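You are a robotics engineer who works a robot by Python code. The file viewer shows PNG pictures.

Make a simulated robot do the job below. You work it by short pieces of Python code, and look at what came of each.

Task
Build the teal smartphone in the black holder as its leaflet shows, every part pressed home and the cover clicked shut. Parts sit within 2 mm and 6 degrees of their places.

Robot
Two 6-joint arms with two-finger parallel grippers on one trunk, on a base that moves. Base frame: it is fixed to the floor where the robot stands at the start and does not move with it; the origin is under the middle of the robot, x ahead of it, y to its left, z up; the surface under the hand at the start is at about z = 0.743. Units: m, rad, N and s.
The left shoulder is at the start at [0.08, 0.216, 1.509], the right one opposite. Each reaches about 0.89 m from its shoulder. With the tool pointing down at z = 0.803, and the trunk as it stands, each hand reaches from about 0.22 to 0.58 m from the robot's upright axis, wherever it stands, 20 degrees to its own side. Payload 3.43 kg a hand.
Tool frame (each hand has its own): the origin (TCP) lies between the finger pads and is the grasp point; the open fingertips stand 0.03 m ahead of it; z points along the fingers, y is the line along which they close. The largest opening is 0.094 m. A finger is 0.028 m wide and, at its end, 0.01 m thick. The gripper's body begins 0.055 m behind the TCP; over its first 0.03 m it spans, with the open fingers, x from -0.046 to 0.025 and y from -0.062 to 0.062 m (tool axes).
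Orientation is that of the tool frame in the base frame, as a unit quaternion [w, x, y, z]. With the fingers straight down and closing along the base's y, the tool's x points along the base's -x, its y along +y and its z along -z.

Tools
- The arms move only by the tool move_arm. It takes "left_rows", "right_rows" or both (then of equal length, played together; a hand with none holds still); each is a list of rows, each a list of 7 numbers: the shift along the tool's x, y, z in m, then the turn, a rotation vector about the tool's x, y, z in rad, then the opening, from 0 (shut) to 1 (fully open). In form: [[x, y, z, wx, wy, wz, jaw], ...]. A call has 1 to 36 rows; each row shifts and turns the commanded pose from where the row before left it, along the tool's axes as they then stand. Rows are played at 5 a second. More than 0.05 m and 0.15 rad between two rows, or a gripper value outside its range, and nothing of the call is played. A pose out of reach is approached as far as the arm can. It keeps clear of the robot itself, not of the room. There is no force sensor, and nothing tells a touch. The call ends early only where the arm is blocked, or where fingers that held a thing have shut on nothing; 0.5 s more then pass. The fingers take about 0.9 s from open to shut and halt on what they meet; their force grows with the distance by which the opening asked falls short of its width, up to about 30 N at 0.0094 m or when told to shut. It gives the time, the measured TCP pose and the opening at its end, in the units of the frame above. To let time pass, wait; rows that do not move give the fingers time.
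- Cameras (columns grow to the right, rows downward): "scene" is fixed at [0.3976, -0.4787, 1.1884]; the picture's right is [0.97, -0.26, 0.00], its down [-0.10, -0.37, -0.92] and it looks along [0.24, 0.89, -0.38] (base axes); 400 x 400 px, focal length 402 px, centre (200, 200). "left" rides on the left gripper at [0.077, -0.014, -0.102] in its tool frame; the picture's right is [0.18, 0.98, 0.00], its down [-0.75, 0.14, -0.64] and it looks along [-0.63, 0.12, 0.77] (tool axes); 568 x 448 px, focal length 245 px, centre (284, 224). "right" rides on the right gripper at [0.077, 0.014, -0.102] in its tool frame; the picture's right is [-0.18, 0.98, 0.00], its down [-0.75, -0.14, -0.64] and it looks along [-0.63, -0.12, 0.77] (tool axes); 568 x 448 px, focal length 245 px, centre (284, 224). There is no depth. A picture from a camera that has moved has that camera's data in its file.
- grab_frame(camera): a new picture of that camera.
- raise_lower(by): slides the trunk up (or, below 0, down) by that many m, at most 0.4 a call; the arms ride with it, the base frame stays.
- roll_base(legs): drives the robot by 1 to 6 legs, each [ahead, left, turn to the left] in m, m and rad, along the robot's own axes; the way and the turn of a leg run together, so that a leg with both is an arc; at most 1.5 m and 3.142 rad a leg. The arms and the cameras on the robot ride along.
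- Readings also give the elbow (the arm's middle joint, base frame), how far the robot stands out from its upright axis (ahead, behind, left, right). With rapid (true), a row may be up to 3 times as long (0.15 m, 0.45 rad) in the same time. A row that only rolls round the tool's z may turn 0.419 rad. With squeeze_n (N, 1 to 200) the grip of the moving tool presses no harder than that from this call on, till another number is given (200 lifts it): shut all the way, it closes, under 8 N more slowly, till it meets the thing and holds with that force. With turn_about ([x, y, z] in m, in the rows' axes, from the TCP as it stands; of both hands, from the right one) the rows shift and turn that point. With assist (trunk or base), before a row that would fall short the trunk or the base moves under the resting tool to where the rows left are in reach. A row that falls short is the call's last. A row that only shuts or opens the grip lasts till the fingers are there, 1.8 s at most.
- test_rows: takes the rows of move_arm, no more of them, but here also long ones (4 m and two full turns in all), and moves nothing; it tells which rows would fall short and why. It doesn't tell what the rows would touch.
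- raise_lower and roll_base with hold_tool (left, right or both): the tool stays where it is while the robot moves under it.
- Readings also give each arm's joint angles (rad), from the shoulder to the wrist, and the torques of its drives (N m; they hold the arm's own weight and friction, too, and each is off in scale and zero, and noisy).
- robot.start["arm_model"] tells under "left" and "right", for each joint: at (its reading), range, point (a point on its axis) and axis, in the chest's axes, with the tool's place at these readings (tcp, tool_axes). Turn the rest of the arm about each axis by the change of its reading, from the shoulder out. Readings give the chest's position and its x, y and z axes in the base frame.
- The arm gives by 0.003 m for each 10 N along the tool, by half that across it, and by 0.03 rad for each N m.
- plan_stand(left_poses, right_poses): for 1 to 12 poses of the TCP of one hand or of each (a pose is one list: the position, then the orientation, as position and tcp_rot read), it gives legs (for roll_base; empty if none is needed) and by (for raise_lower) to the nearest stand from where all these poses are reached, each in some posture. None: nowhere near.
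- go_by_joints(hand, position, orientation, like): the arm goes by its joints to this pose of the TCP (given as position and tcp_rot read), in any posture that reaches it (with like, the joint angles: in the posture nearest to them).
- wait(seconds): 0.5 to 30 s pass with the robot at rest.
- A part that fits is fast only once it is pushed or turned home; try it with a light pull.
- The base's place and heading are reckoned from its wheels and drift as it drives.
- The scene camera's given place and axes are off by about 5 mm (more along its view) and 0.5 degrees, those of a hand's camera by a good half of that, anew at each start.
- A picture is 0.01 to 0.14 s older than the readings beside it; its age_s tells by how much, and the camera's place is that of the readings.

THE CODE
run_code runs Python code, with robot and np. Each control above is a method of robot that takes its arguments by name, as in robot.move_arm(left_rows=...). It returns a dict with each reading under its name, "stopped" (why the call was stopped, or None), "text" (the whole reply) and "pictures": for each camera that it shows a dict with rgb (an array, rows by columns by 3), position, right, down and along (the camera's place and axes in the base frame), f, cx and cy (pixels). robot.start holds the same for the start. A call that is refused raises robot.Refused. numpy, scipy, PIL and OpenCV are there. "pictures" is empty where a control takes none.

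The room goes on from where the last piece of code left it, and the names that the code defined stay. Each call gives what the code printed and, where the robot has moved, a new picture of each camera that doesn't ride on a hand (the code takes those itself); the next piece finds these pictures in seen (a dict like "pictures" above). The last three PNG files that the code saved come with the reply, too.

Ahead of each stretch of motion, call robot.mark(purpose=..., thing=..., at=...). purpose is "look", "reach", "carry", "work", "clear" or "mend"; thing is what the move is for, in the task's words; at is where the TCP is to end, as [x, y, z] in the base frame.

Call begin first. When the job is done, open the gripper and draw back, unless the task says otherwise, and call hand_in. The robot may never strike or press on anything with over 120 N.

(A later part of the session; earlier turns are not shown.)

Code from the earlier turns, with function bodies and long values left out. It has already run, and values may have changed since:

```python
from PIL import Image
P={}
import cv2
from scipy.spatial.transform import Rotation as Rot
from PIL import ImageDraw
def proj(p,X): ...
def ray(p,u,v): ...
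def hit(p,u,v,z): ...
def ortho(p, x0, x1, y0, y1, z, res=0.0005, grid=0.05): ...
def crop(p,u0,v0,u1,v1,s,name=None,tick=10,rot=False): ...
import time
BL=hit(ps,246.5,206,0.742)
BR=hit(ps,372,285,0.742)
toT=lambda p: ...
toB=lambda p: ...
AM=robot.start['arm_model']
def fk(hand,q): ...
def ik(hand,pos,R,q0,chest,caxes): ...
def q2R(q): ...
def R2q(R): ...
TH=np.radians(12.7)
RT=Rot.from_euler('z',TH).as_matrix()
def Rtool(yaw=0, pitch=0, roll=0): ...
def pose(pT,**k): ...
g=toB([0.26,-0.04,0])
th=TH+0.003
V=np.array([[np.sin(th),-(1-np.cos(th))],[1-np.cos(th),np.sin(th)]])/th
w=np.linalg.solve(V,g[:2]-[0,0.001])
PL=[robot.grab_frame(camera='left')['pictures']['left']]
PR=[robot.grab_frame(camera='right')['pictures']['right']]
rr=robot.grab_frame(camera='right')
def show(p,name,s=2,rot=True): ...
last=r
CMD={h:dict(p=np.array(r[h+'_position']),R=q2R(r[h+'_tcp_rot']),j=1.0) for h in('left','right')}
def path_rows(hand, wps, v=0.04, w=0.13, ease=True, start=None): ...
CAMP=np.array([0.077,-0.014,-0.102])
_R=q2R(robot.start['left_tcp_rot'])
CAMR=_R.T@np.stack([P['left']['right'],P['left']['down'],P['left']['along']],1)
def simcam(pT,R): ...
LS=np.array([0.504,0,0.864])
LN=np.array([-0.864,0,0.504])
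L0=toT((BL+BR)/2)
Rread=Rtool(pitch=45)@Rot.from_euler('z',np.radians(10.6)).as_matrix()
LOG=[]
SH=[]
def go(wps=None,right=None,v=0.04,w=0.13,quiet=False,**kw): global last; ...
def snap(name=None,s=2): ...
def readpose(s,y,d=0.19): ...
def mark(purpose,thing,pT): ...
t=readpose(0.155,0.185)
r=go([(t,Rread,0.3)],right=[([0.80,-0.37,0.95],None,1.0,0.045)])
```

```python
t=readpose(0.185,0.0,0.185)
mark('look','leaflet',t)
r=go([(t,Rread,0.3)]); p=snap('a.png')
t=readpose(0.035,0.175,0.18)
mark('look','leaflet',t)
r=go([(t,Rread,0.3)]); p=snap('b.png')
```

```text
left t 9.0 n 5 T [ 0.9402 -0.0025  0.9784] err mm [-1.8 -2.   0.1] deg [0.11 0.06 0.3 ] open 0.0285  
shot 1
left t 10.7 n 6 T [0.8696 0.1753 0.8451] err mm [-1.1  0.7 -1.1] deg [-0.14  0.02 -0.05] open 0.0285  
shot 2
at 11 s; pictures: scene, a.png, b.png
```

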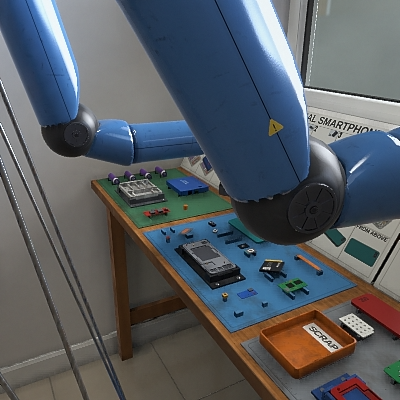

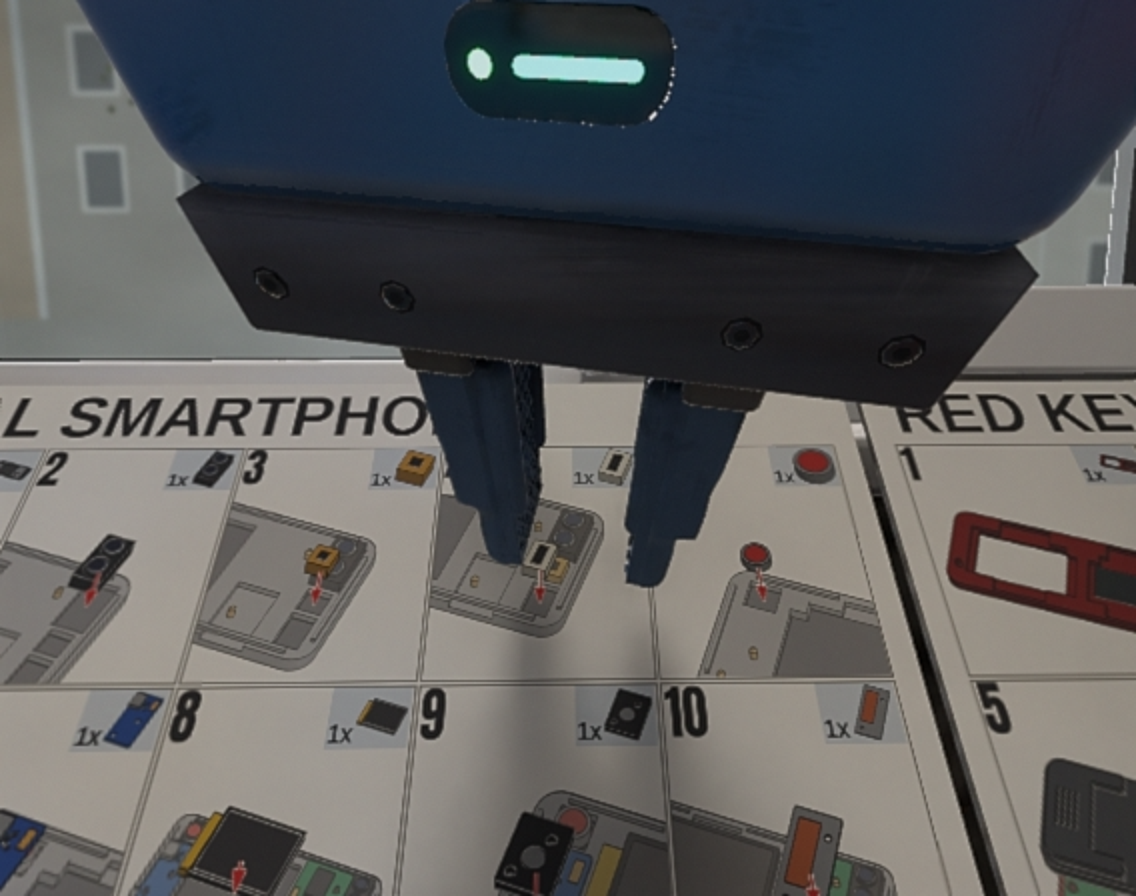

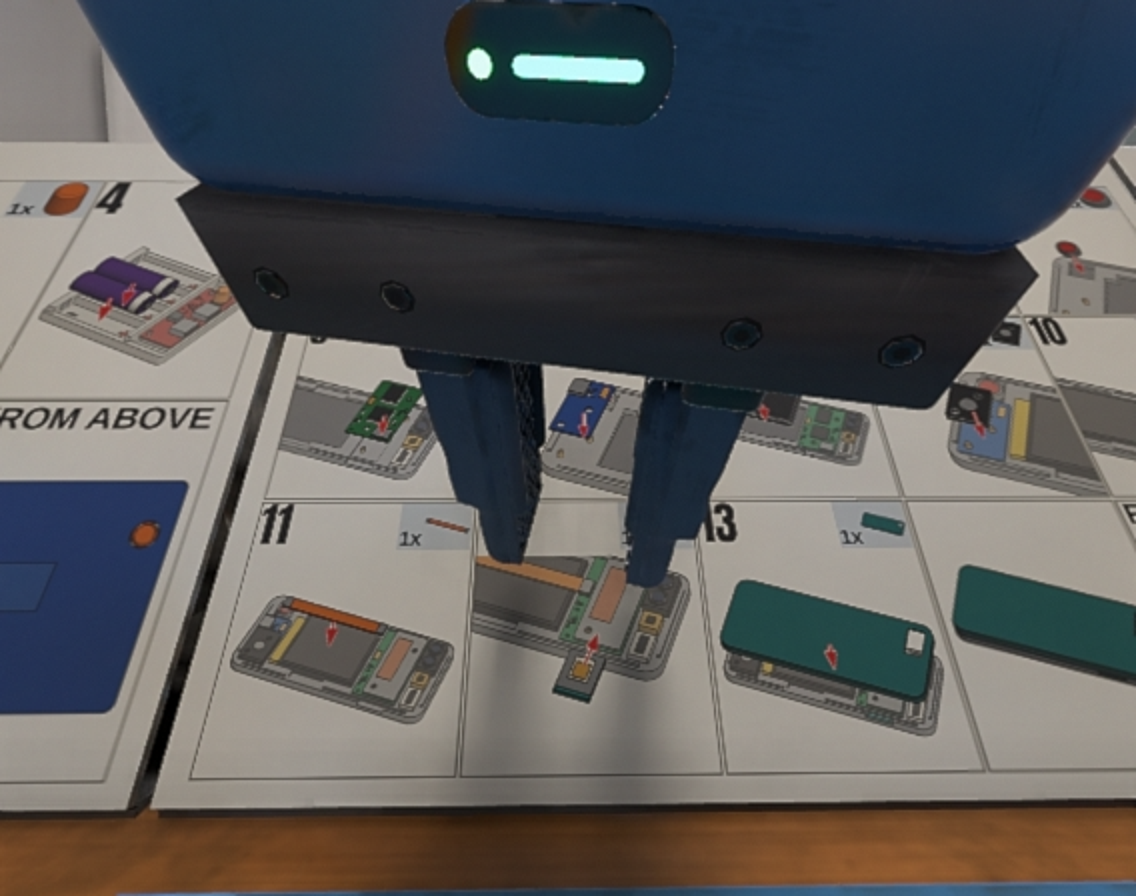

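```python
def plane(p,o,eu,ev,W,H,res):
    U,Vv=np.meshgrid((np.arange(int(W/res))+.5)*res,(np.arange(int(H/res))+.5)*res)
    pts=(np.array(o)+U[...,None]*np.array(eu)+Vv[...,None]*np.array(ev))@RT.T
    uv=proj(p,pts).astype(np.float32); uv[((pts-p['position'])@p['along'])<=0]=-100
    return cv2.remap(p['rgb'],uv[...,0]-.5,uv[...,1]-.5,cv2.INTER_LANCZOS4)
def leaf(p,y1,s1,W,H,res,name):
    o=L0+LS*s1; o[1]=y1
    im=plane(p,o,[0,-1,0],-LS,W,H,res)
    Image.fromarray(np.clip(im.astype(float)*1.35,0,255).astype(np.uint8)).save(name)
leaf(SH[0],0.30,0.19,0.26,0.10,0.00017,'a.png')
leaf(SH[1],0.21,0.275,0.34,0.16,0.00022,'b.png')
leaf(SH[2],0.30,0.105,0.26,0.10,0.00017,'c.png')
```

```text
at 11 s; pictures: a.png, b.png, c.png
```

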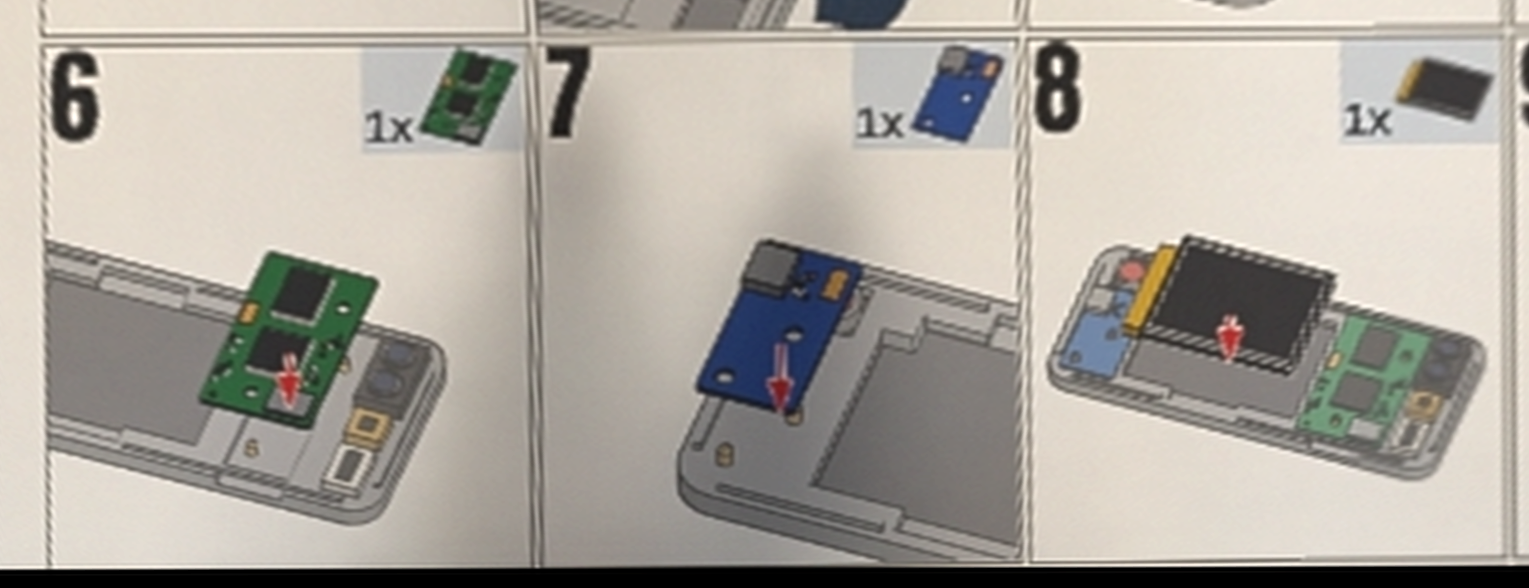

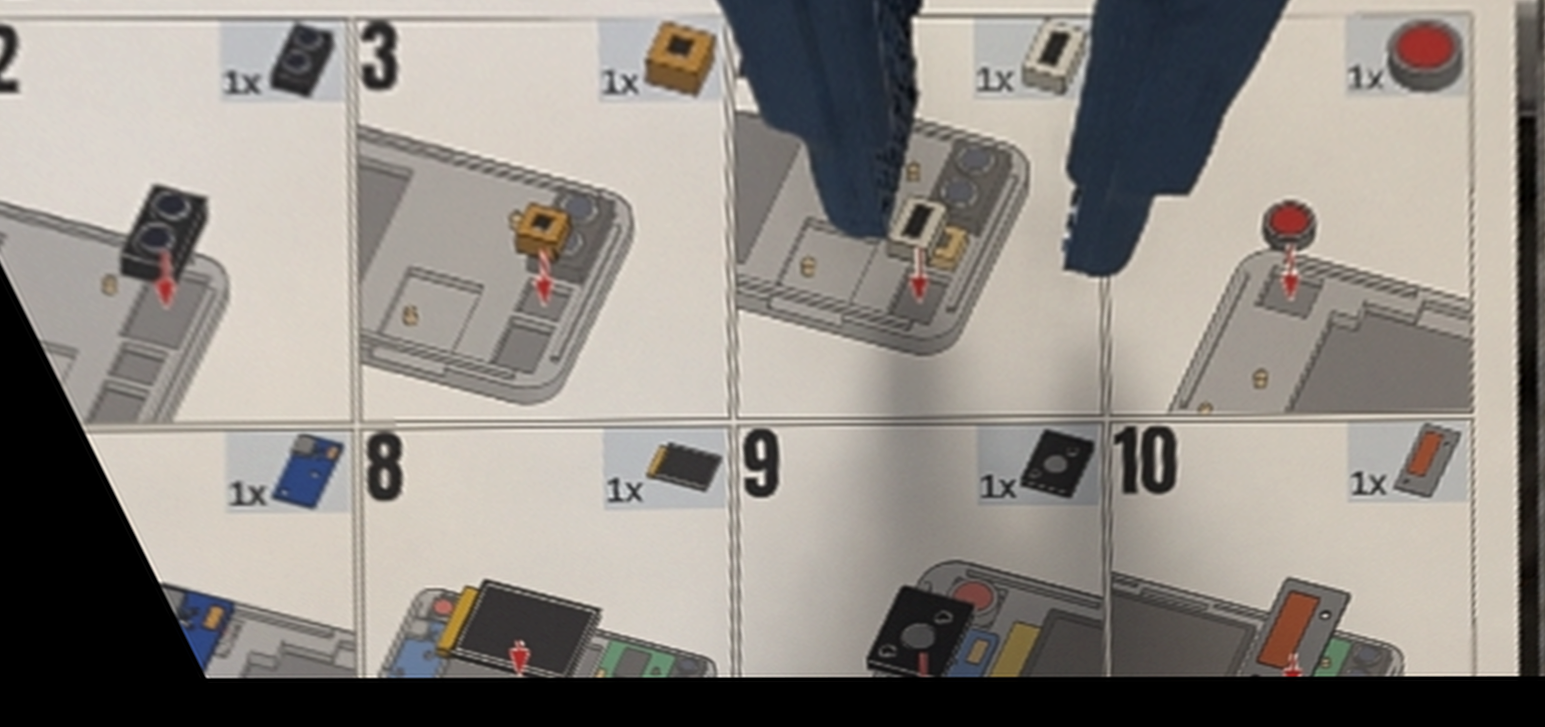

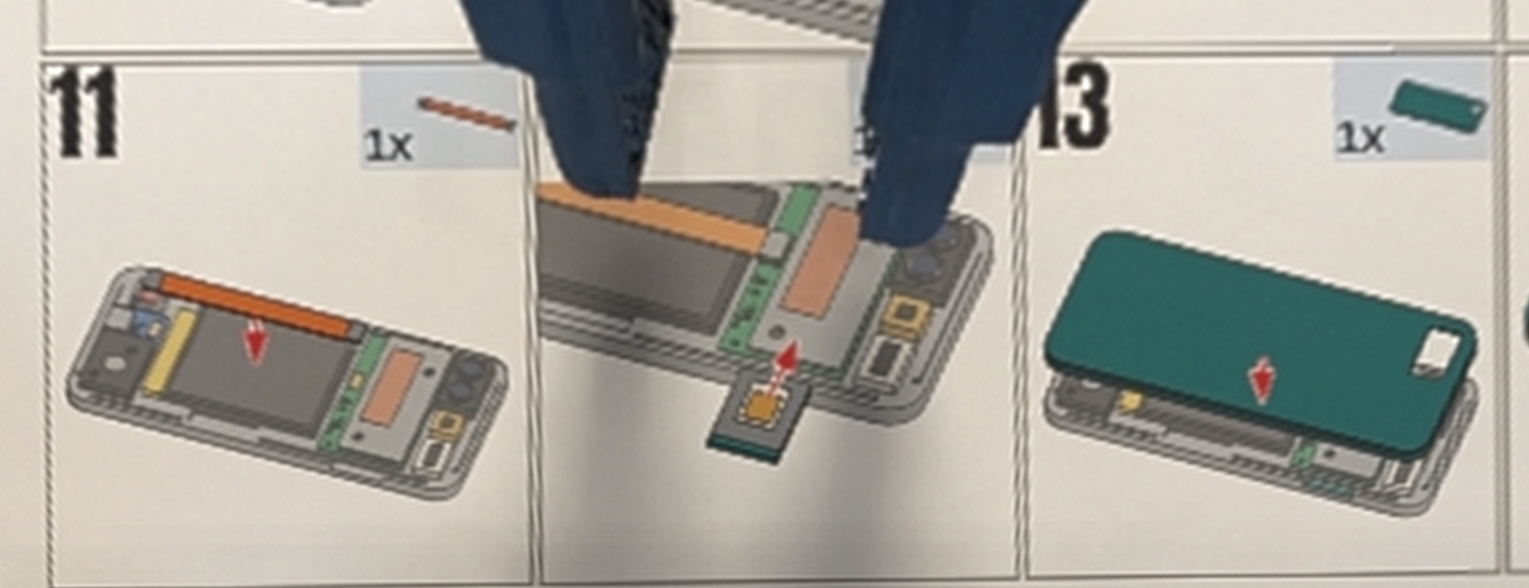

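```python
t=[0.665,0.03,0.845]
mark('look','phone frame in the black holder',t)
r=go([([0.76,0.05,0.85],Rtool(yaw=-10,pitch=15),0.7)]); p=snap('a.png')
r=go([(t,Rtool(yaw=-10),1.0)]); p=snap('b.png')
```

```text
left t 12.1 n 5 T [0.7573 0.0496 0.8507] err mm [-2.7 -0.4  0.7] deg [ 0.02  0.05 -0.15] open 0.0657  
shot 3
left t 13.0 n 3 T [0.6618 0.0312 0.8461] err mm [-3.2  1.2  1.1] deg [-0.05 -0.22 -0.18] open 0.0935  
shot 4
at 13 s; pictures: scene, a.png, b.png
```

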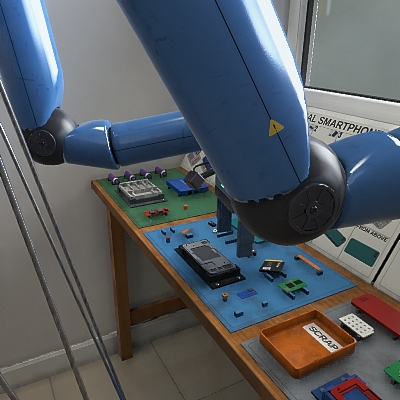

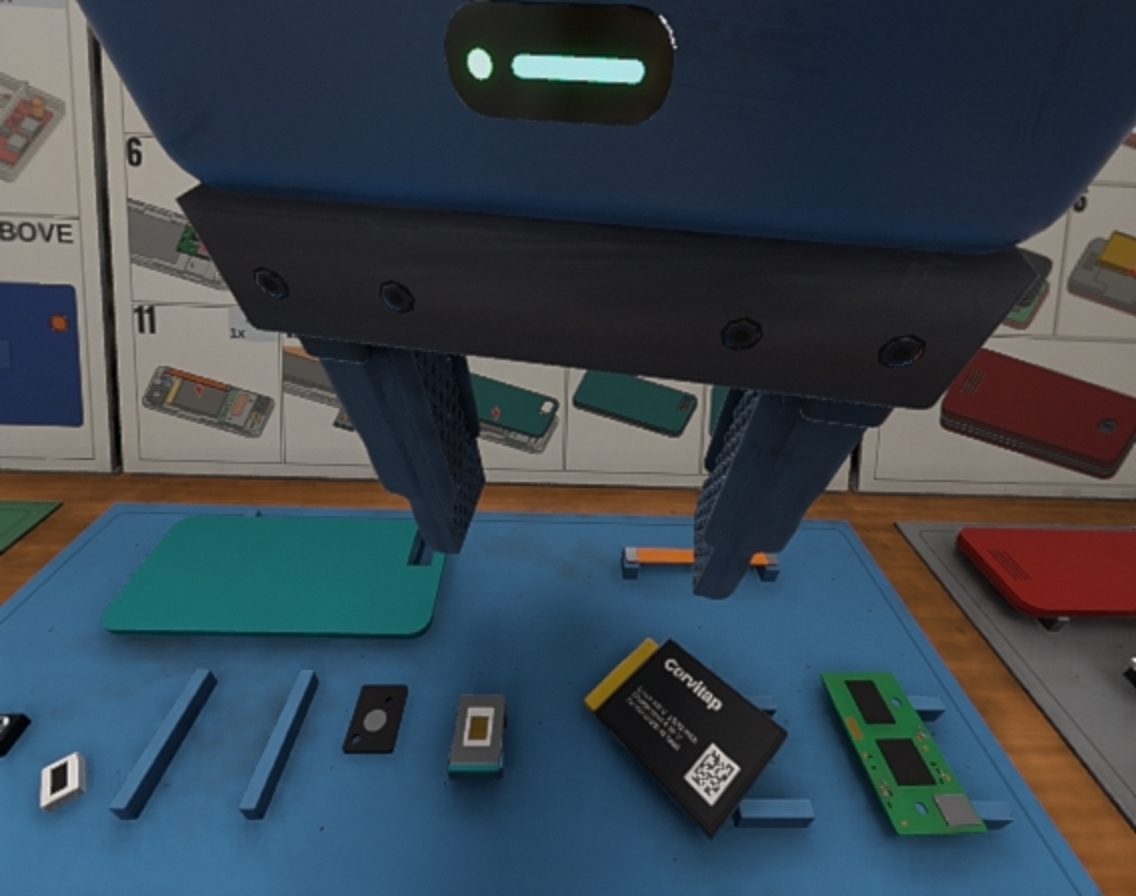

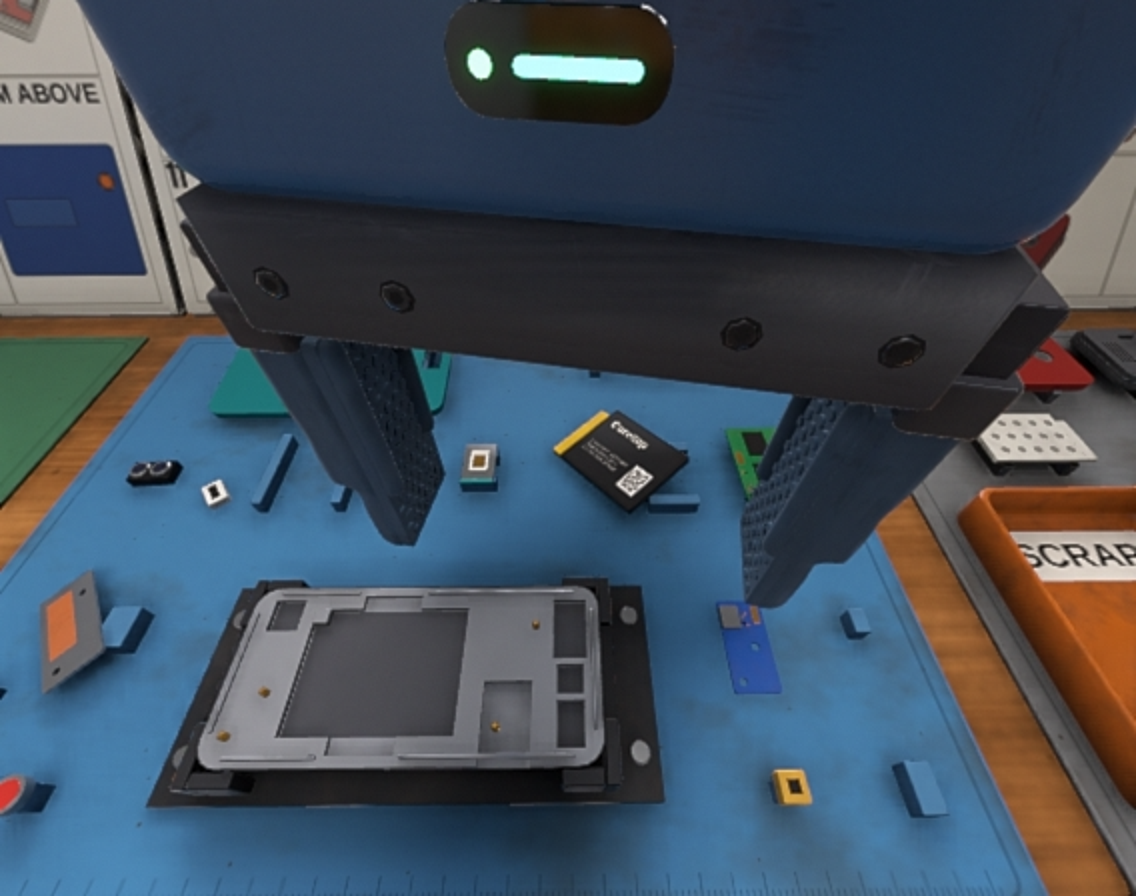

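```python
mark('reach','rear camera module',[0.74,0.245,0.80])
r=go([([0.655,0.14,0.835],Rtool(yaw=-35),1.0)]); p=snap('a.png')
r=go([([0.69,0.21,0.835],Rtool(yaw=-75),0.7)]); p=snap('b.png')
```

```text
left t 14.4 n 4 T [0.6551 0.1394 0.8338] err mm [ 0.1 -0.6 -1.2] deg [ 0.   -0.   -0.19] open 0.0935  
shot 5
left t 16.1 n 6 T [0.6894 0.21   0.835 ] err mm [-0.6 -0.   0. ] deg [-0.09  0.24 -0.22] open 0.0658  
shot 6
at 16 s; pictures: scene, a.png, b.png
```

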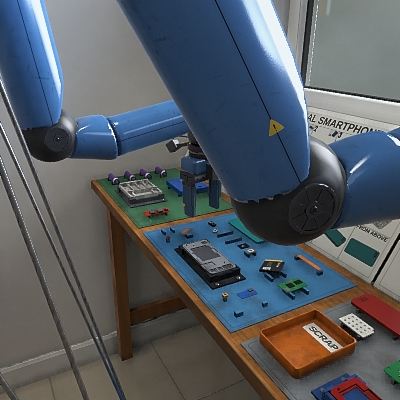

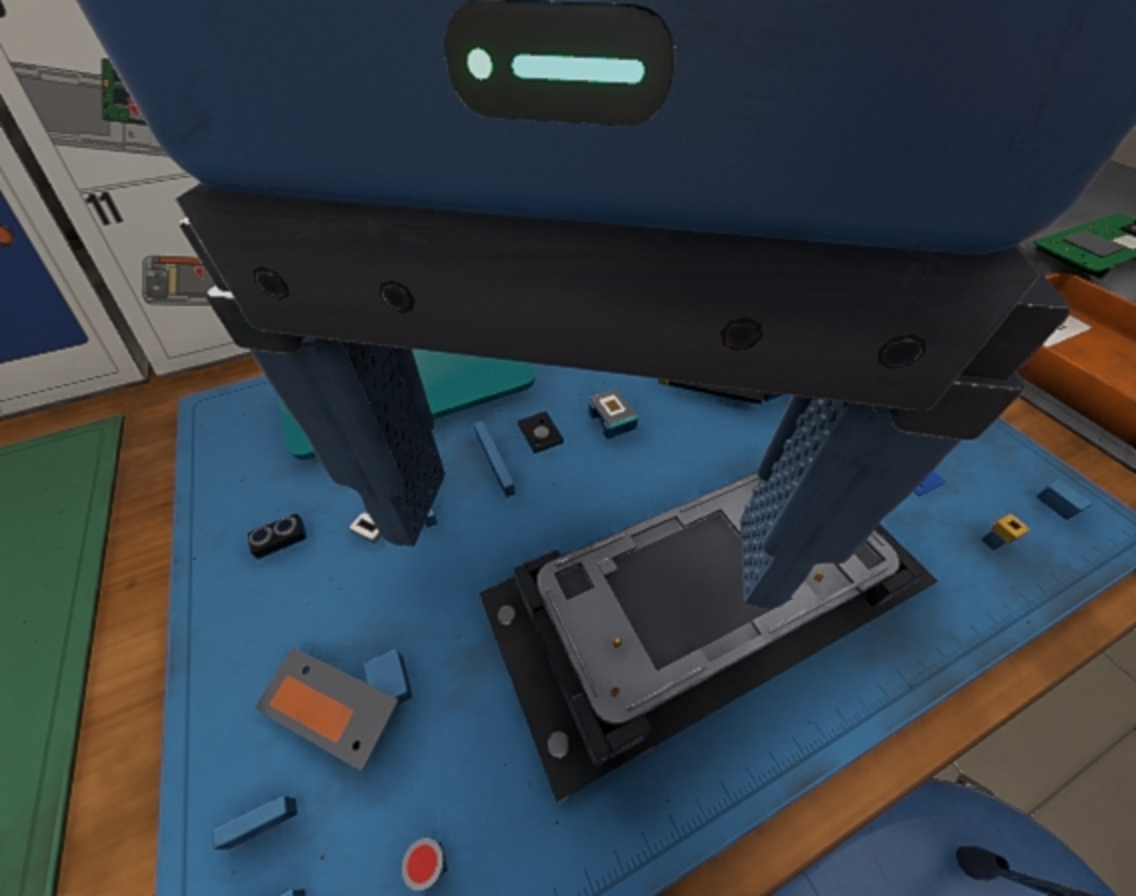

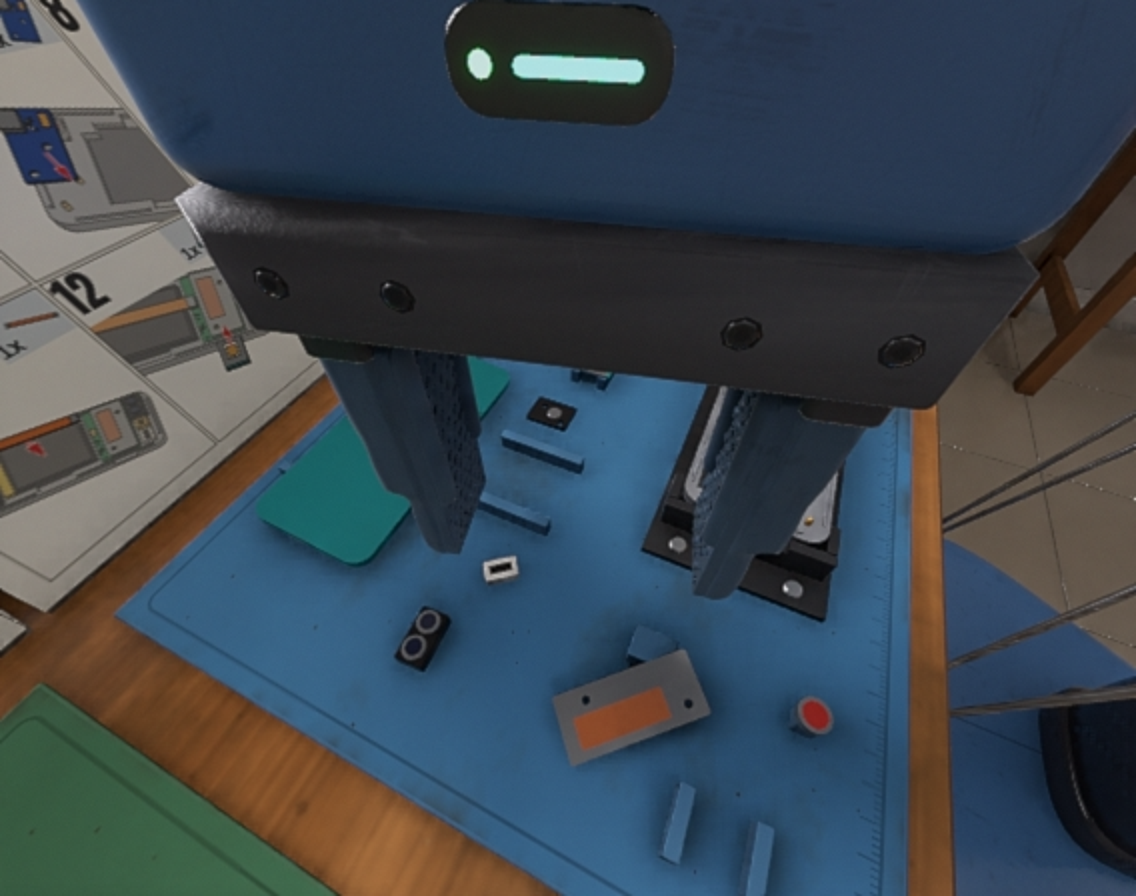

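```python
def top(p,X0,X1,Y0,Y1,z,res,name=None,grid=0.02,gain=1.3,dots=True):
    im=plane(p,[X1,Y1,z],[0,-1,0],[-1,0,0],Y1-Y0,X1-X0,res)
    im=Image.fromarray(np.clip(im.astype(float)*gain,0,255).astype(np.uint8)); d=ImageDraw.Draw(im)
    if grid:
        ys=np.arange(np.ceil(Y0/grid)*grid,Y1,grid)
        for x in np.arange(np.ceil(X0/grid)*grid,X1,grid):
            r=(X1-x)/res; d.line([(0,r),(8,r)],fill=(255,255,0)); d.text((10,r-5),f'{x*1000:.0f}',fill=(255,255,0))
            if dots:
                for y in ys:
                    c=(Y1-y)/res; d.line([(c-1,r),(c+1,r)],fill=(255,255,0)); d.line([(c,r-1),(c,r+1)],fill=(255,255,0))
        for y in ys:
            c=(Y1-y)/res; d.line([(c,0),(c,8)],fill=(255,255,0)); d.text((c-9,10),f'{y*1000:.0f}',fill=(255,255,0))
    if name: im.save(name)
    return im
def tile(ims,name,cols=2):
    w=max(i.width for i in ims); h=max(i.height for i in ims); rows=-(-len(ims)//cols)
    o=Image.new('RGB',((w+4)*cols,(h+4)*rows))
    for k,i in enumerate(ims): o.paste(i,((k%cols)*(w+4),(k//cols)*(h+4)))
    o.save(name)
tile([top(SH[i],0.55,0.89,-0.13,0.32,0.743,0.0006) for i in (3,4,5,6)],'a.png')
for p in SH:
    R=q2R(p['read']['left_tcp_rot']); M=np.stack([p['right'],p['down'],p['along']],1)
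    print(((R.T@(p['position']-p['read']['left_position']))*1000).round(2), np.degrees(Rot.from_matrix(R.T@M@CAMR.T).as_rotvec()).round(2), p['age_s'])
for i in range(3):
    q=robot.grab_frame(camera='left')['pictures']['left']; print(q['position'],q['along'],np.abs(q['rgb'].astype(float)-SH[6]['rgb']).mean())
print(SH[6]['position'],SH[6]['along'])
```

```text
[  76.88  -13.3  -103.06] [0.01 0.05 0.06] 0.034
[  77.08  -14.68 -100.9 ] [-0.01 -0.01  0.13] 0.049
[  77.09  -14.87 -101.78] [-0.05 -0.01 -0.06] 0.044
[  77.27  -15.53 -100.95] [-0.04  0.02  0.12] 0.039
[  76.57  -15.94 -101.31] [-0.02 -0.    0.19] 0.053
[  78.14  -14.92 -102.8 ] [-0.08  0.21  0.06] 0.031
[  75.99  -16.37 -101.56] [-0.05  0.11 -0.02] 0.042
[0.5772 0.4165 0.9366] [ 0.3936 -0.5053 -0.768 ] 1.5820377997149564
[0.5772 0.4165 0.9366] [ 0.3936 -0.5053 -0.768 ] 1.5170358086016096
[0.5772 0.4165 0.9366] [ 0.3936 -0.5053 -0.768 ] 0.9271475205399061
[0.5772 0.4165 0.9366] [ 0.3936 -0.5053 -0.768 ]
at 16 s; pictures: a.png
```

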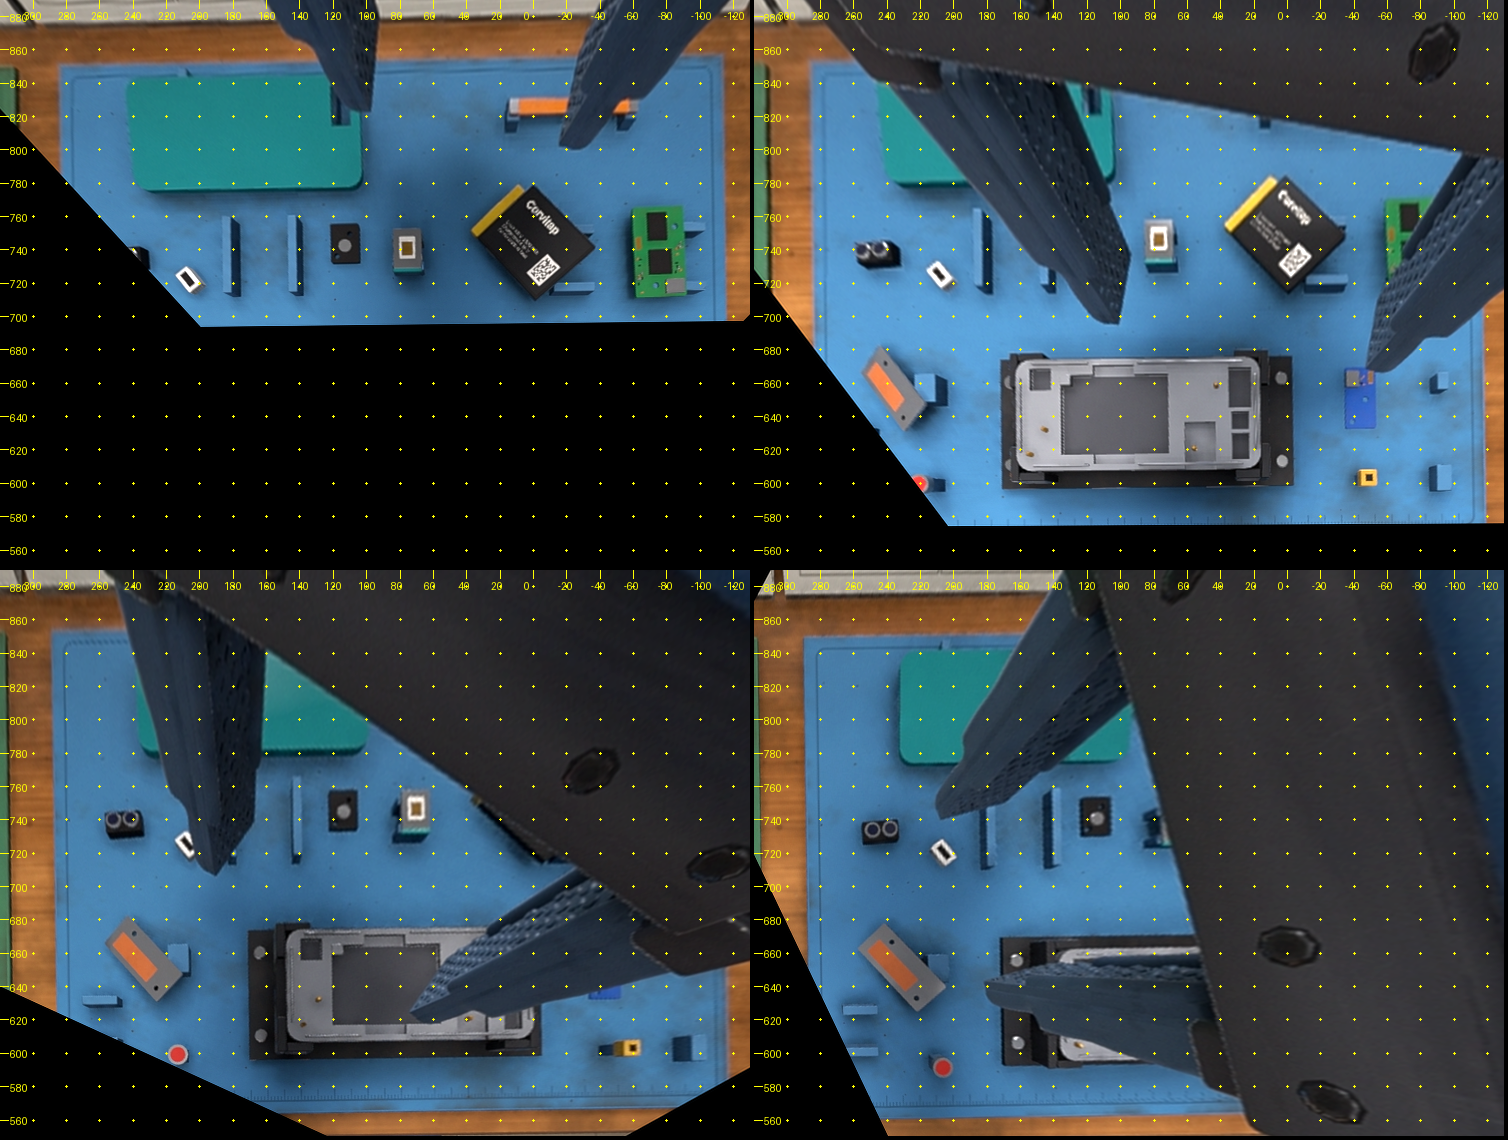

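```python
src=r'''
import scipy.sparse as sp, scipy.sparse.linalg as spl, pickle
F0=244.9
def ortho3(M):
    u,s,vt=np.linalg.svd(M); return u@vt
def rv2R(v): return Rot.from_rotvec(v).as_matrix()
def R2rv(R): return Rot.from_matrix(R).as_rotvec()
CR0=ortho3(CAMR); CP0=CAMP*1000
if 'HE' not in globals(): HE=dict(p=CP0.copy(),R=CR0.copy(),f=F0)
def pj(s,X):
    d=(np.asarray(X,float)-s['C'])@s['M']
    return np.array([284,224])+HE['f']*d[...,:2]/np.maximum(d[...,2:],1e-3)
def ry(s,uv):
    uv=np.asarray(uv,float); d=np.concatenate([(uv-[284,224])/HE['f'],np.ones(uv.shape[:-1]+(1,))],-1)
    return d@s['M'].T
def ht(s,uv,X,n=np.array([0,0,1.])):
    if np.isscalar(X): X=np.array([0,0,X])
    d=ry(s,uv); return s['C']+d*(((X-s['C'])@n)/(d@n))[...,None]
def samp(img,uv,it=cv2.INTER_CUBIC):
    uv=np.asarray(uv,np.float32); sh=uv.shape[:-1]
    u=uv.reshape(-1,sh[-1],2)
    return cv2.remap(img,u[...,0]-.5,u[...,1]-.5,it,borderMode=cv2.BORDER_CONSTANT).reshape(sh+img.shape[2:])
def toolcam(): return dict(C=HE['p'],M=HE['R'])
def mkmask(s,held=None):
    m=np.full((448,568),255,np.uint8)
    body=np.array([[70,0],[150,160],[170,195],[255,338],[940,418],[1048,275],[1040,235],[1136,140],[1136,0]])/2
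    cv2.fillPoly(m,[np.round([568,448]-body).astype(np.int32)],0)
    o=s['read']['left_opening']*500; bx=[]
    for sg in(1,-1):
        bx+=[[(x,sg*(o+y),z) for x,z,t in((-17,-58,21),(17,-58,21),(-17,12,19),(17,12,19),(-8,33,12),(8,33,12)) for y in(-3,t)],
             [(x,sg*(o+y),z) for x in(-19,19) for y in(0,22) for z in(-75,-50)]]
    if held is not None: bx.append([(x,y,z) for x in held[0:2] for y in held[2:4] for z in held[4:6]])
    for b in bx: cv2.fillConvexPoly(m,cv2.convexHull(np.round(pj(toolcam(),np.array(b))).astype(np.int32)),0)
    m[:1]=0;m[-1:]=0;m[:,:1]=0;m[:,-1:]=0
    return m
def prep(s,held=None):
    s['C0']=toT(s['position'])*1000; s['M0']=ortho3(RT.T@np.stack([s['right'],s['down'],s['along']],1))
    s['Rr']=s['M0']@CR0.T; s['pr']=s['C0']-s['Rr']@CP0
    s['Rc']=RT.T@s['cmd']['R']; s['pc']=toT(s['cmd']['p'])*1000
    s['C']=s['pr']+s['Rr']@HE['p']; s['M']=s['Rr']@HE['R']
    s['im']=cv2.GaussianBlur(s['rgb'].astype(np.float32),(0,0),0.7)
    s['mask']=mkmask(s,held); s['obs']={}
LP=L0*1000
HW=6
GR=np.stack(np.meshgrid(np.arange(-HW,HW+1),np.arange(-HW,HW+1)),-1).astype(float)
WG=np.exp(-(GR**2).sum(-1)/(2*3.5**2))
def match(ft,s,rad):
    r=SH[ft['ref']]; X=ft['X']; n=ft['n']
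    if ((X-s['C'])@s['M'])[2]<50: return None
    uv=pj(s,X)
    if not(7<uv[0]<561 and 7<uv[1]<441): return None
    u,v=int(uv[0]),int(uv[1])
    if s['mask'][v-5:v+6,u-5:u+6].min()==0: return None
    Xr=ht(r,ft['uv'],X,n); uv=pj(s,Xr)
    g=pj(r,ht(s,uv+GR,Xr,n))
    J=np.stack([g[HW,HW+1]-g[HW,HW],g[HW+1,HW]-g[HW,HW]]); sv=np.linalg.svd(J)[1]
    if sv[0]>2.3 or sv[1]<0.42: return None
    if (samp(r['mask'],g,cv2.INTER_NEAREST)==0).mean()>0.04: return None
    T=samp(r['im'],g)
    G=np.stack(np.meshgrid(np.arange(-HW-rad,HW+rad+1),np.arange(-HW-rad,HW+rad+1)),-1)
    c=cv2.matchTemplate(samp(s['im'],uv+G),T,cv2.TM_CCOEFF_NORMED)
    k=np.unravel_index(c.argmax(),c.shape)
    if c[k]<0.7 or min(k)==0 or max(k)==2*rad: return None
    uv=uv+[k[1]-rad,k[0]-rad]
    w=WG[...,None]; zm=lambda A:(A-(A*w).sum((0,1))/w.sum())*np.sqrt(w)
    Tz=zm(T)
    for it in range(6):
        I=samp(s['im'],uv+GR); Iz=zm(I); gy,gx=np.gradient(I,axis=(0,1))
        A=np.stack([zm(gx).ravel(),zm(gy).ravel(),-Tz.ravel()],1)
        d=np.linalg.lstsq(A,-Iz.ravel(),rcond=None)[0]; uv=uv+np.clip(d[:2]*0.85,-.6,.6)
        if np.abs(d[:2]).max()<0.03: break
    ncc=(Iz*Tz).sum()/np.sqrt((Iz**2).sum()*(Tz**2).sum())
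    if ncc<0.88: return None
    H=A[:,:2].T@A[:,:2]/max((Iz**2).sum()*(1-ncc**2),1e-6)*25
    cov=np.linalg.inv(H+1e-3*np.eye(2))+0.1**2*np.eye(2)
    return uv,np.linalg.cholesky(np.linalg.inv(cov)).T,ncc
def detect(i,N=260):
    s=SH[i]; g=np.sqrt(s['im'].mean(2)+5)
    pts=cv2.goodFeaturesToTrack(g,N,0.0007,7,mask=cv2.erode(s['mask'],np.ones((13,13),np.uint8)),blockSize=4)[:,0]+.5
    out=[]
    for uv in pts:
        n=np.array([0,0,1.]); d=ry(s,uv)
        X=ht(s,uv,745.) if d[2]<0 else np.array([2000.,0,0])
        if X[0]>880: n=LN; X=ht(s,uv,LP,LN)
        if X[0]<552 or X[2]>1000 or np.linalg.norm(X-s['C'])>450: continue
        out.append(dict(ref=i,uv=uv.astype(float),X=X,n=n))
    return out
def seed(i,views,rad,N=260):
    for ft in detect(i,N):
        best=None
        for z in ([None] if ft['n'][2]<1 else np.arange(743,775,4.)):
            if z is not None: ft['X']=ht(SH[i],ft['uv'],z)
            ms={j:match(ft,SH[j],rad) for j in views if j!=i}; ms={j:m for j,m in ms.items() if m}
            sc=sum(m[2]-0.85-0.002*np.linalg.norm(m[0]-pj(SH[j],ft['X'])) for j,m in ms.items())
            if ms and(best is None or sc>best[0]): best=(sc,ft['X'].copy(),ms)
        if best:
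            ft['X']=best[1]; k=len(FT); FT.append(ft)
            SH[i]['obs'][k]=(ft['uv'],np.eye(2)/0.1,1.)
            for j,m in best[2].items(): SH[j]['obs'][k]=m
            tri(k)
def pjac(C,M,X):
    d=np.einsum('ni,nij->nj',X-C,M); f=HE['f']; z=d[:,2]
    uv=np.array([284,224])+f*d[:,:2]/z[:,None]
    D=np.zeros((len(d),2,3)); D[:,0,0]=D[:,1,1]=f/z; D[:,:,2]=-f*d[:,:2]/z[:,None]**2
    JX=np.einsum('nab,nib->nai',D,M)
    Jw=np.cross(JX,(X-C)[:,None,:])
    return uv,JX,Jw,d[:,:2]/z[:,None]
def tri(k):
    vs=[s for s in SH if k in s.get('obs',{})]
    if len(vs)<2: return
    C=np.array([s['C'] for s in vs]);M=np.array([s['M'] for s in vs]);U=np.array([s['obs'][k][0] for s in vs]);W=np.array([s['obs'][k][1] for s in vs])
    X=FT[k]['X']
    for it in range(3):
        uv,JX,_,_=pjac(C,M,np.tile(X,(len(vs),1))); A=(W@JX).reshape(-1,3); b=(W@(U-uv)[...,None]).ravel()
        H=A.T@A+np.eye(3)*0.01; X=X+np.linalg.solve(H,A.T@b)
    FT[k]['X']=X; FT[k]['cov']=np.linalg.inv(H); FT[k]['nv']=len(vs); FT[k]['chi']=np.sqrt((b**2).sum()/(len(b)-3))
def ba(iters=10,k0=2.0,sf=0.01,hep=None,verbose=True):
    V=[i for i,s in enumerate(SH) if 'obs' in s]; nv=len(V)
    O=[(a,k,*SH[i]['obs'][k][:2]) for a,i in enumerate(V) for k in SH[i]['obs']]
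    vi=np.array([o[0] for o in O]); fi=np.array([o[1] for o in O]); U=np.array([o[2] for o in O]); W=np.array([o[3] for o in O])
    nf=len(FT); X=np.array([f['X'] for f in FT]); nc=6*nv+7; no=len(O)
    for it in range(iters):
        C=np.array([SH[i]['C'] for i in V]); M=np.array([SH[i]['M'] for i in V])
        uv,JX,Jw,Jf=pjac(C[vi],M[vi],X[fi]); r=(W@(U-uv)[...,None])[...,0]; e=np.linalg.norm(r,axis=1)
        kk=max(2.0,k0*0.6**it); w=1/np.sqrt(1+(e/kk)**2)
        J=(W@np.concatenate([-JX,Jw,JX,Jf[...,None]],2))*w[:,None,None]
        cols=np.concatenate([6*vi[:,None]+np.arange(6),nc+3*fi[:,None]+np.arange(3),np.full((no,1),nc-1)],1)
        A=sp.csr_matrix((J.ravel(),(np.repeat(np.arange(2*no),10),np.repeat(cols,2,0).ravel())),shape=(2*no,nc+3*nf)); b=(r*w[:,None]).ravel()
        Ap=np.zeros((6*nv+7,nc)); bp=np.zeros(6*nv+7)
        for a,i in enumerate(V):
            s=SH[i]; R=s['M']@HE['R'].T; l=R@HE['p']; sp_,sr=0.8,0.002
            K=np.array([[0,-l[2],l[1]],[l[2],0,-l[0]],[-l[1],l[0],0]]); o=6*a
            Ap[o:o+3,o:o+3]=np.eye(3)/sp_; Ap[o:o+3,o+3:o+6]=K/sp_; Ap[o:o+3,6*nv:6*nv+3]=-R/sp_; Ap[o:o+3,6*nv+3:6*nv+6]=-K@R/sp_
            bp[o:o+3]=(s['pr']-(s['C']-l))/sp_
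            Ap[o+3:o+6,o+3:o+6]=np.eye(3)/sr; Ap[o+3:o+6,6*nv+3:6*nv+6]=-R/sr; bp[o+3:o+6]=R2rv(s['Rr']@R.T)/sr
        hp,hs=hep or (CP0,np.full(3,3.))
        o=6*nv; Ap[o:o+3,o:o+3]=np.diag(1/hs); bp[o:o+3]=(hp-HE['p'])/hs
        Ap[o+3:o+6,o+3:o+6]=np.eye(3)/0.006; bp[o+3:o+6]=R2rv(CR0@HE['R'].T)/0.006; Ap[-1,-1]=1/sf; bp[-1]=(F0-HE['f'])/sf
        H=(A.T@A).tocsr(); g=A.T@b; Hcc=H[:nc,:nc].toarray()+Ap.T@Ap; g[:nc]+=Ap.T@bp
        Hb=np.tile(np.eye(3)*0.02,(nf,1,1)); np.add.at(Hb,fi,np.einsum('nai,naj->nij',J[:,:,6:9],J[:,:,6:9]))
        Hi=sp.bsr_matrix((np.linalg.inv(Hb),np.arange(nf),np.arange(nf+1))).tocsr(); B=H[:nc,nc:]; BH=B@Hi
        S=Hcc-(BH@B.T).toarray(); dc=np.linalg.solve(S,g[:nc]-BH@g[nc:]); dx=Hi@(g[nc:]-B.T@dc)
        X=X+dx.reshape(-1,3)
        for a,i in enumerate(V): SH[i]['C']=SH[i]['C']+dc[6*a:6*a+3]; SH[i]['M']=rv2R(dc[6*a+3:6*a+6])@SH[i]['M']
        HE['p']=HE['p']+dc[o:o+3]; HE['R']=rv2R(dc[o+3:o+6])@HE['R']; HE['f']+=dc[-1]
    cnt=np.bincount(fi,e<4,nf); ch=np.sqrt(np.bincount(fi,np.minimum(e,8)**2,nf)/np.maximum(2*np.bincount(fi,None,nf)-3,1)); cv=np.linalg.inv(Hb)
    for k,f in enumerate(FT): f['X']=X[k]; f['nv']=cnt[k]; f['chi']=ch[k]; f['cov']=cv[k]
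    sd=np.sqrt(np.diag(np.linalg.inv(S)))
    if verbose: print('obs',no,'med e',np.median(e).round(2),'px',np.median(np.linalg.norm(U-uv,axis=1)).round(3),'out',(e>4).mean().round(2),'HE',HE['p'].round(2),sd[o:o+3].round(2),np.degrees(R2rv(HE['R']@CR0.T)).round(2),'f',round(HE['f'],2),sd[-1].round(2))
def tcp(s):
    R=s['M']@HE['R'].T; return s['C']-R@HE['p'],R
def report(i):
    s=SH[i]; p,R=tcp(s)
    print(i,len(s['obs']),'tcp',p.round(2),'-read',(p-s['pr']).round(2),'-cmd',(p-s['pc']).round(2),'rot-cmd',np.degrees(R2rv(R@s['Rc'].T)).round(2))
def rematch(i,rad=2):
    s=SH[i]
    for k,ft in enumerate(FT):
        if ft['ref']==i: continue
        if not(ft.get('t0',0)<=i<=ft.get('t1',1e9)): s['obs'].pop(k,None); continue
        m=match(ft,s,rad)
        if m: s['obs'][k]=m
        else: s['obs'].pop(k,None)
'''
exec(src); open('vis.py','w').write(src)
np.set_printoptions(suppress=True,linewidth=160)
FT=[]
for s in SH: prep(s)
t0=time.time()
for i in range(7): seed(i,range(7),6)
print(len(FT),time.time()-t0)
ba(14,30)
for i in range(7): report(i)
FT=[]
for s in SH: s['obs']={}
for i in range(7): seed(i,range(7),3)
ba(10,4)
for i in range(7): rematch(i)
ba(10,2)
for i in range(7): report(i)
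print(time.time()-t0)
```

```text
835 5.619278192520142
obs 1888 med e 0.34 px 0.044 out 0.05 HE [  75.71  -10.8  -100.52] [0.41 0.44 0.41] [-0.05  0.04  0.13] f 244.9 0.01
0 223 tcp [920.1  183.62 953.57] -read [ 0.3   0.31 -0.83] -cmd [-2.46 -0.98 -1.32] rot-cmd [-0.01  0.11  0.11]
1 56 tcp [940.34  -3.62 978.74] -read [-0.46 -0.35  1.23] -cmd [-1.65 -3.22  0.44] rot-cmd [0.17 0.05 0.2 ]
2 372 tcp [869.3  174.35 844.89] -read [-0.3  -0.29  0.07] -cmd [-1.42 -0.25 -1.28] rot-cmd [-0.05  0.03 -0.03]
3 316 tcp [757.01  48.24 850.3 ] -read [-0.05  0.22  0.7 ] -cmd [-2.99 -1.76  0.3 ] rot-cmd [ 0.1   0.07 -0.26]
4 299 tcp [661.67  29.23 844.5 ] -read [-0.27  0.28 -0.91] -cmd [-3.33 -0.77 -0.5 ] rot-cmd [ 0.06 -0.29 -0.3 ]
5 355 tcp [652.7  138.85 833.53] -read [-0.65 -0.7  -0.8 ] -cmd [-2.3  -1.15 -1.47] rot-cmd [ 0.1   0.15 -0.25]
6 267 tcp [688.57 208.52 834.67] -read [ 1.12 -0.08  0.24] -cmd [-1.43 -1.48 -0.33] rot-cmd [-0.03  0.27 -0.19]
obs 1652 med e 0.34 px 0.045 out 0.02 HE [  75.68  -10.4  -100.41] [0.41 0.45 0.41] [-0.08  0.02  0.13] f 244.9 0.01
obs 1713 med e 0.35 px 0.045 out 0.01 HE [  75.61  -10.22 -100.47] [0.41 0.45 0.42] [-0.09  0.03  0.13] f 244.9 0.01
0 173 tcp [920.12 183.49 953.59] -read [ 0.32  0.18 -0.81] -cmd [-2.44 -1.11 -1.3 ] rot-cmd [-0.02  0.11  0.09]
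1 94 tcp [940.42  -3.62 978.61] -read [-0.39 -0.34  1.1 ] -cmd [-1.58 -3.21  0.31] rot-cmd [0.21 0.07 0.25]
2 306 tcp [869.41 174.28 845.03] -read [-0.19 -0.36  0.21] -cmd [-1.3  -0.32 -1.14] rot-cmd [-0.06  0.03 -0.05]
3 302 tcp [757.13  48.34 850.38] -read [0.06 0.32 0.78] -cmd [-2.87 -1.66  0.38] rot-cmd [ 0.08  0.06 -0.28]
4 275 tcp [661.92  29.34 844.52] -read [-0.02  0.39 -0.9 ] -cmd [-3.08 -0.66 -0.48] rot-cmd [ 0.04 -0.29 -0.3 ]
5 313 tcp [652.68 138.95 833.58] -read [-0.67 -0.61 -0.75] -cmd [-2.32 -1.05 -1.42] rot-cmd [ 0.08  0.14 -0.24]
6 250 tcp [688.32 208.92 834.69] -read [0.87 0.32 0.26] -cmd [-1.68 -1.08 -0.31] rot-cmd [-0.    0.25 -0.2 ]
11.349594831466675
at 16 s; pictures: none, as the robot has not moved
```

```python
def zoom(s,u0,v0,u1,v1,k,gain=1.5,gam=0.8,lines=(),pts=(),tick=10):
    # upright (rotated 180) crop; labels are raw pixel coordinates
    u0,v0,u1,v1=map(int,(u0,v0,u1,v1))
    U,V_=np.meshgrid(u1-(np.arange((u1-u0)*k)+.5)/k,v1-(np.arange((v1-v0)*k)+.5)/k)
    a=samp(s['rgb'],np.stack([U,V_],-1),cv2.INTER_LANCZOS4)
    im=Image.fromarray((np.clip(a/255*gain,0,1)**gam*255).astype(np.uint8)); d=ImageDraw.Draw(im)
    f=lambda q:((u1-q[0])*k-.5,(v1-q[1])*k-.5)
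    for u in range((u0//tick+1)*tick,u1,tick): x=(u1-u)*k; d.line([(x,0),(x,6)],fill=(255,255,0)); d.text((x-8,7),str(u),fill=(255,255,0))
    for v in range((v0//tick+1)*tick,v1,tick): y=(v1-v)*k; d.line([(0,y),(6,y)],fill=(255,255,0)); d.text((8,y-5),str(v),fill=(255,255,0))
    for l,c in lines: d.line([f(q) for q in l],fill=c)
    for l,c in pts:
        for q in np.reshape(l,(-1,2)): x,y=f(q); d.line([(x-3,y),(x+3,y)],fill=c); d.line([(x,y-3),(x,y+3)],fill=c)
    return im
ims=[]
for i in (2,3,6,4):
    o=SH[i]['read']['left_opening']*500
    for sg in(1,-1):
        c=pj(toolcam(),[0,sg*(o+3),22])
        ims.append(zoom(SH[i],c[0]-23,c[1]-32,c[0]+23,c[1]+32,8,gain=2,lines=[(pj(toolcam(),[[5,sg*o,30],[5,sg*(o+10),30],[-5,sg*(o+10),30],[-5,sg*o,30],[5,sg*o,30]]),'red')]))
tile(ims,'a.png',4)
```

```text
at 16 s; pictures: a.png
```

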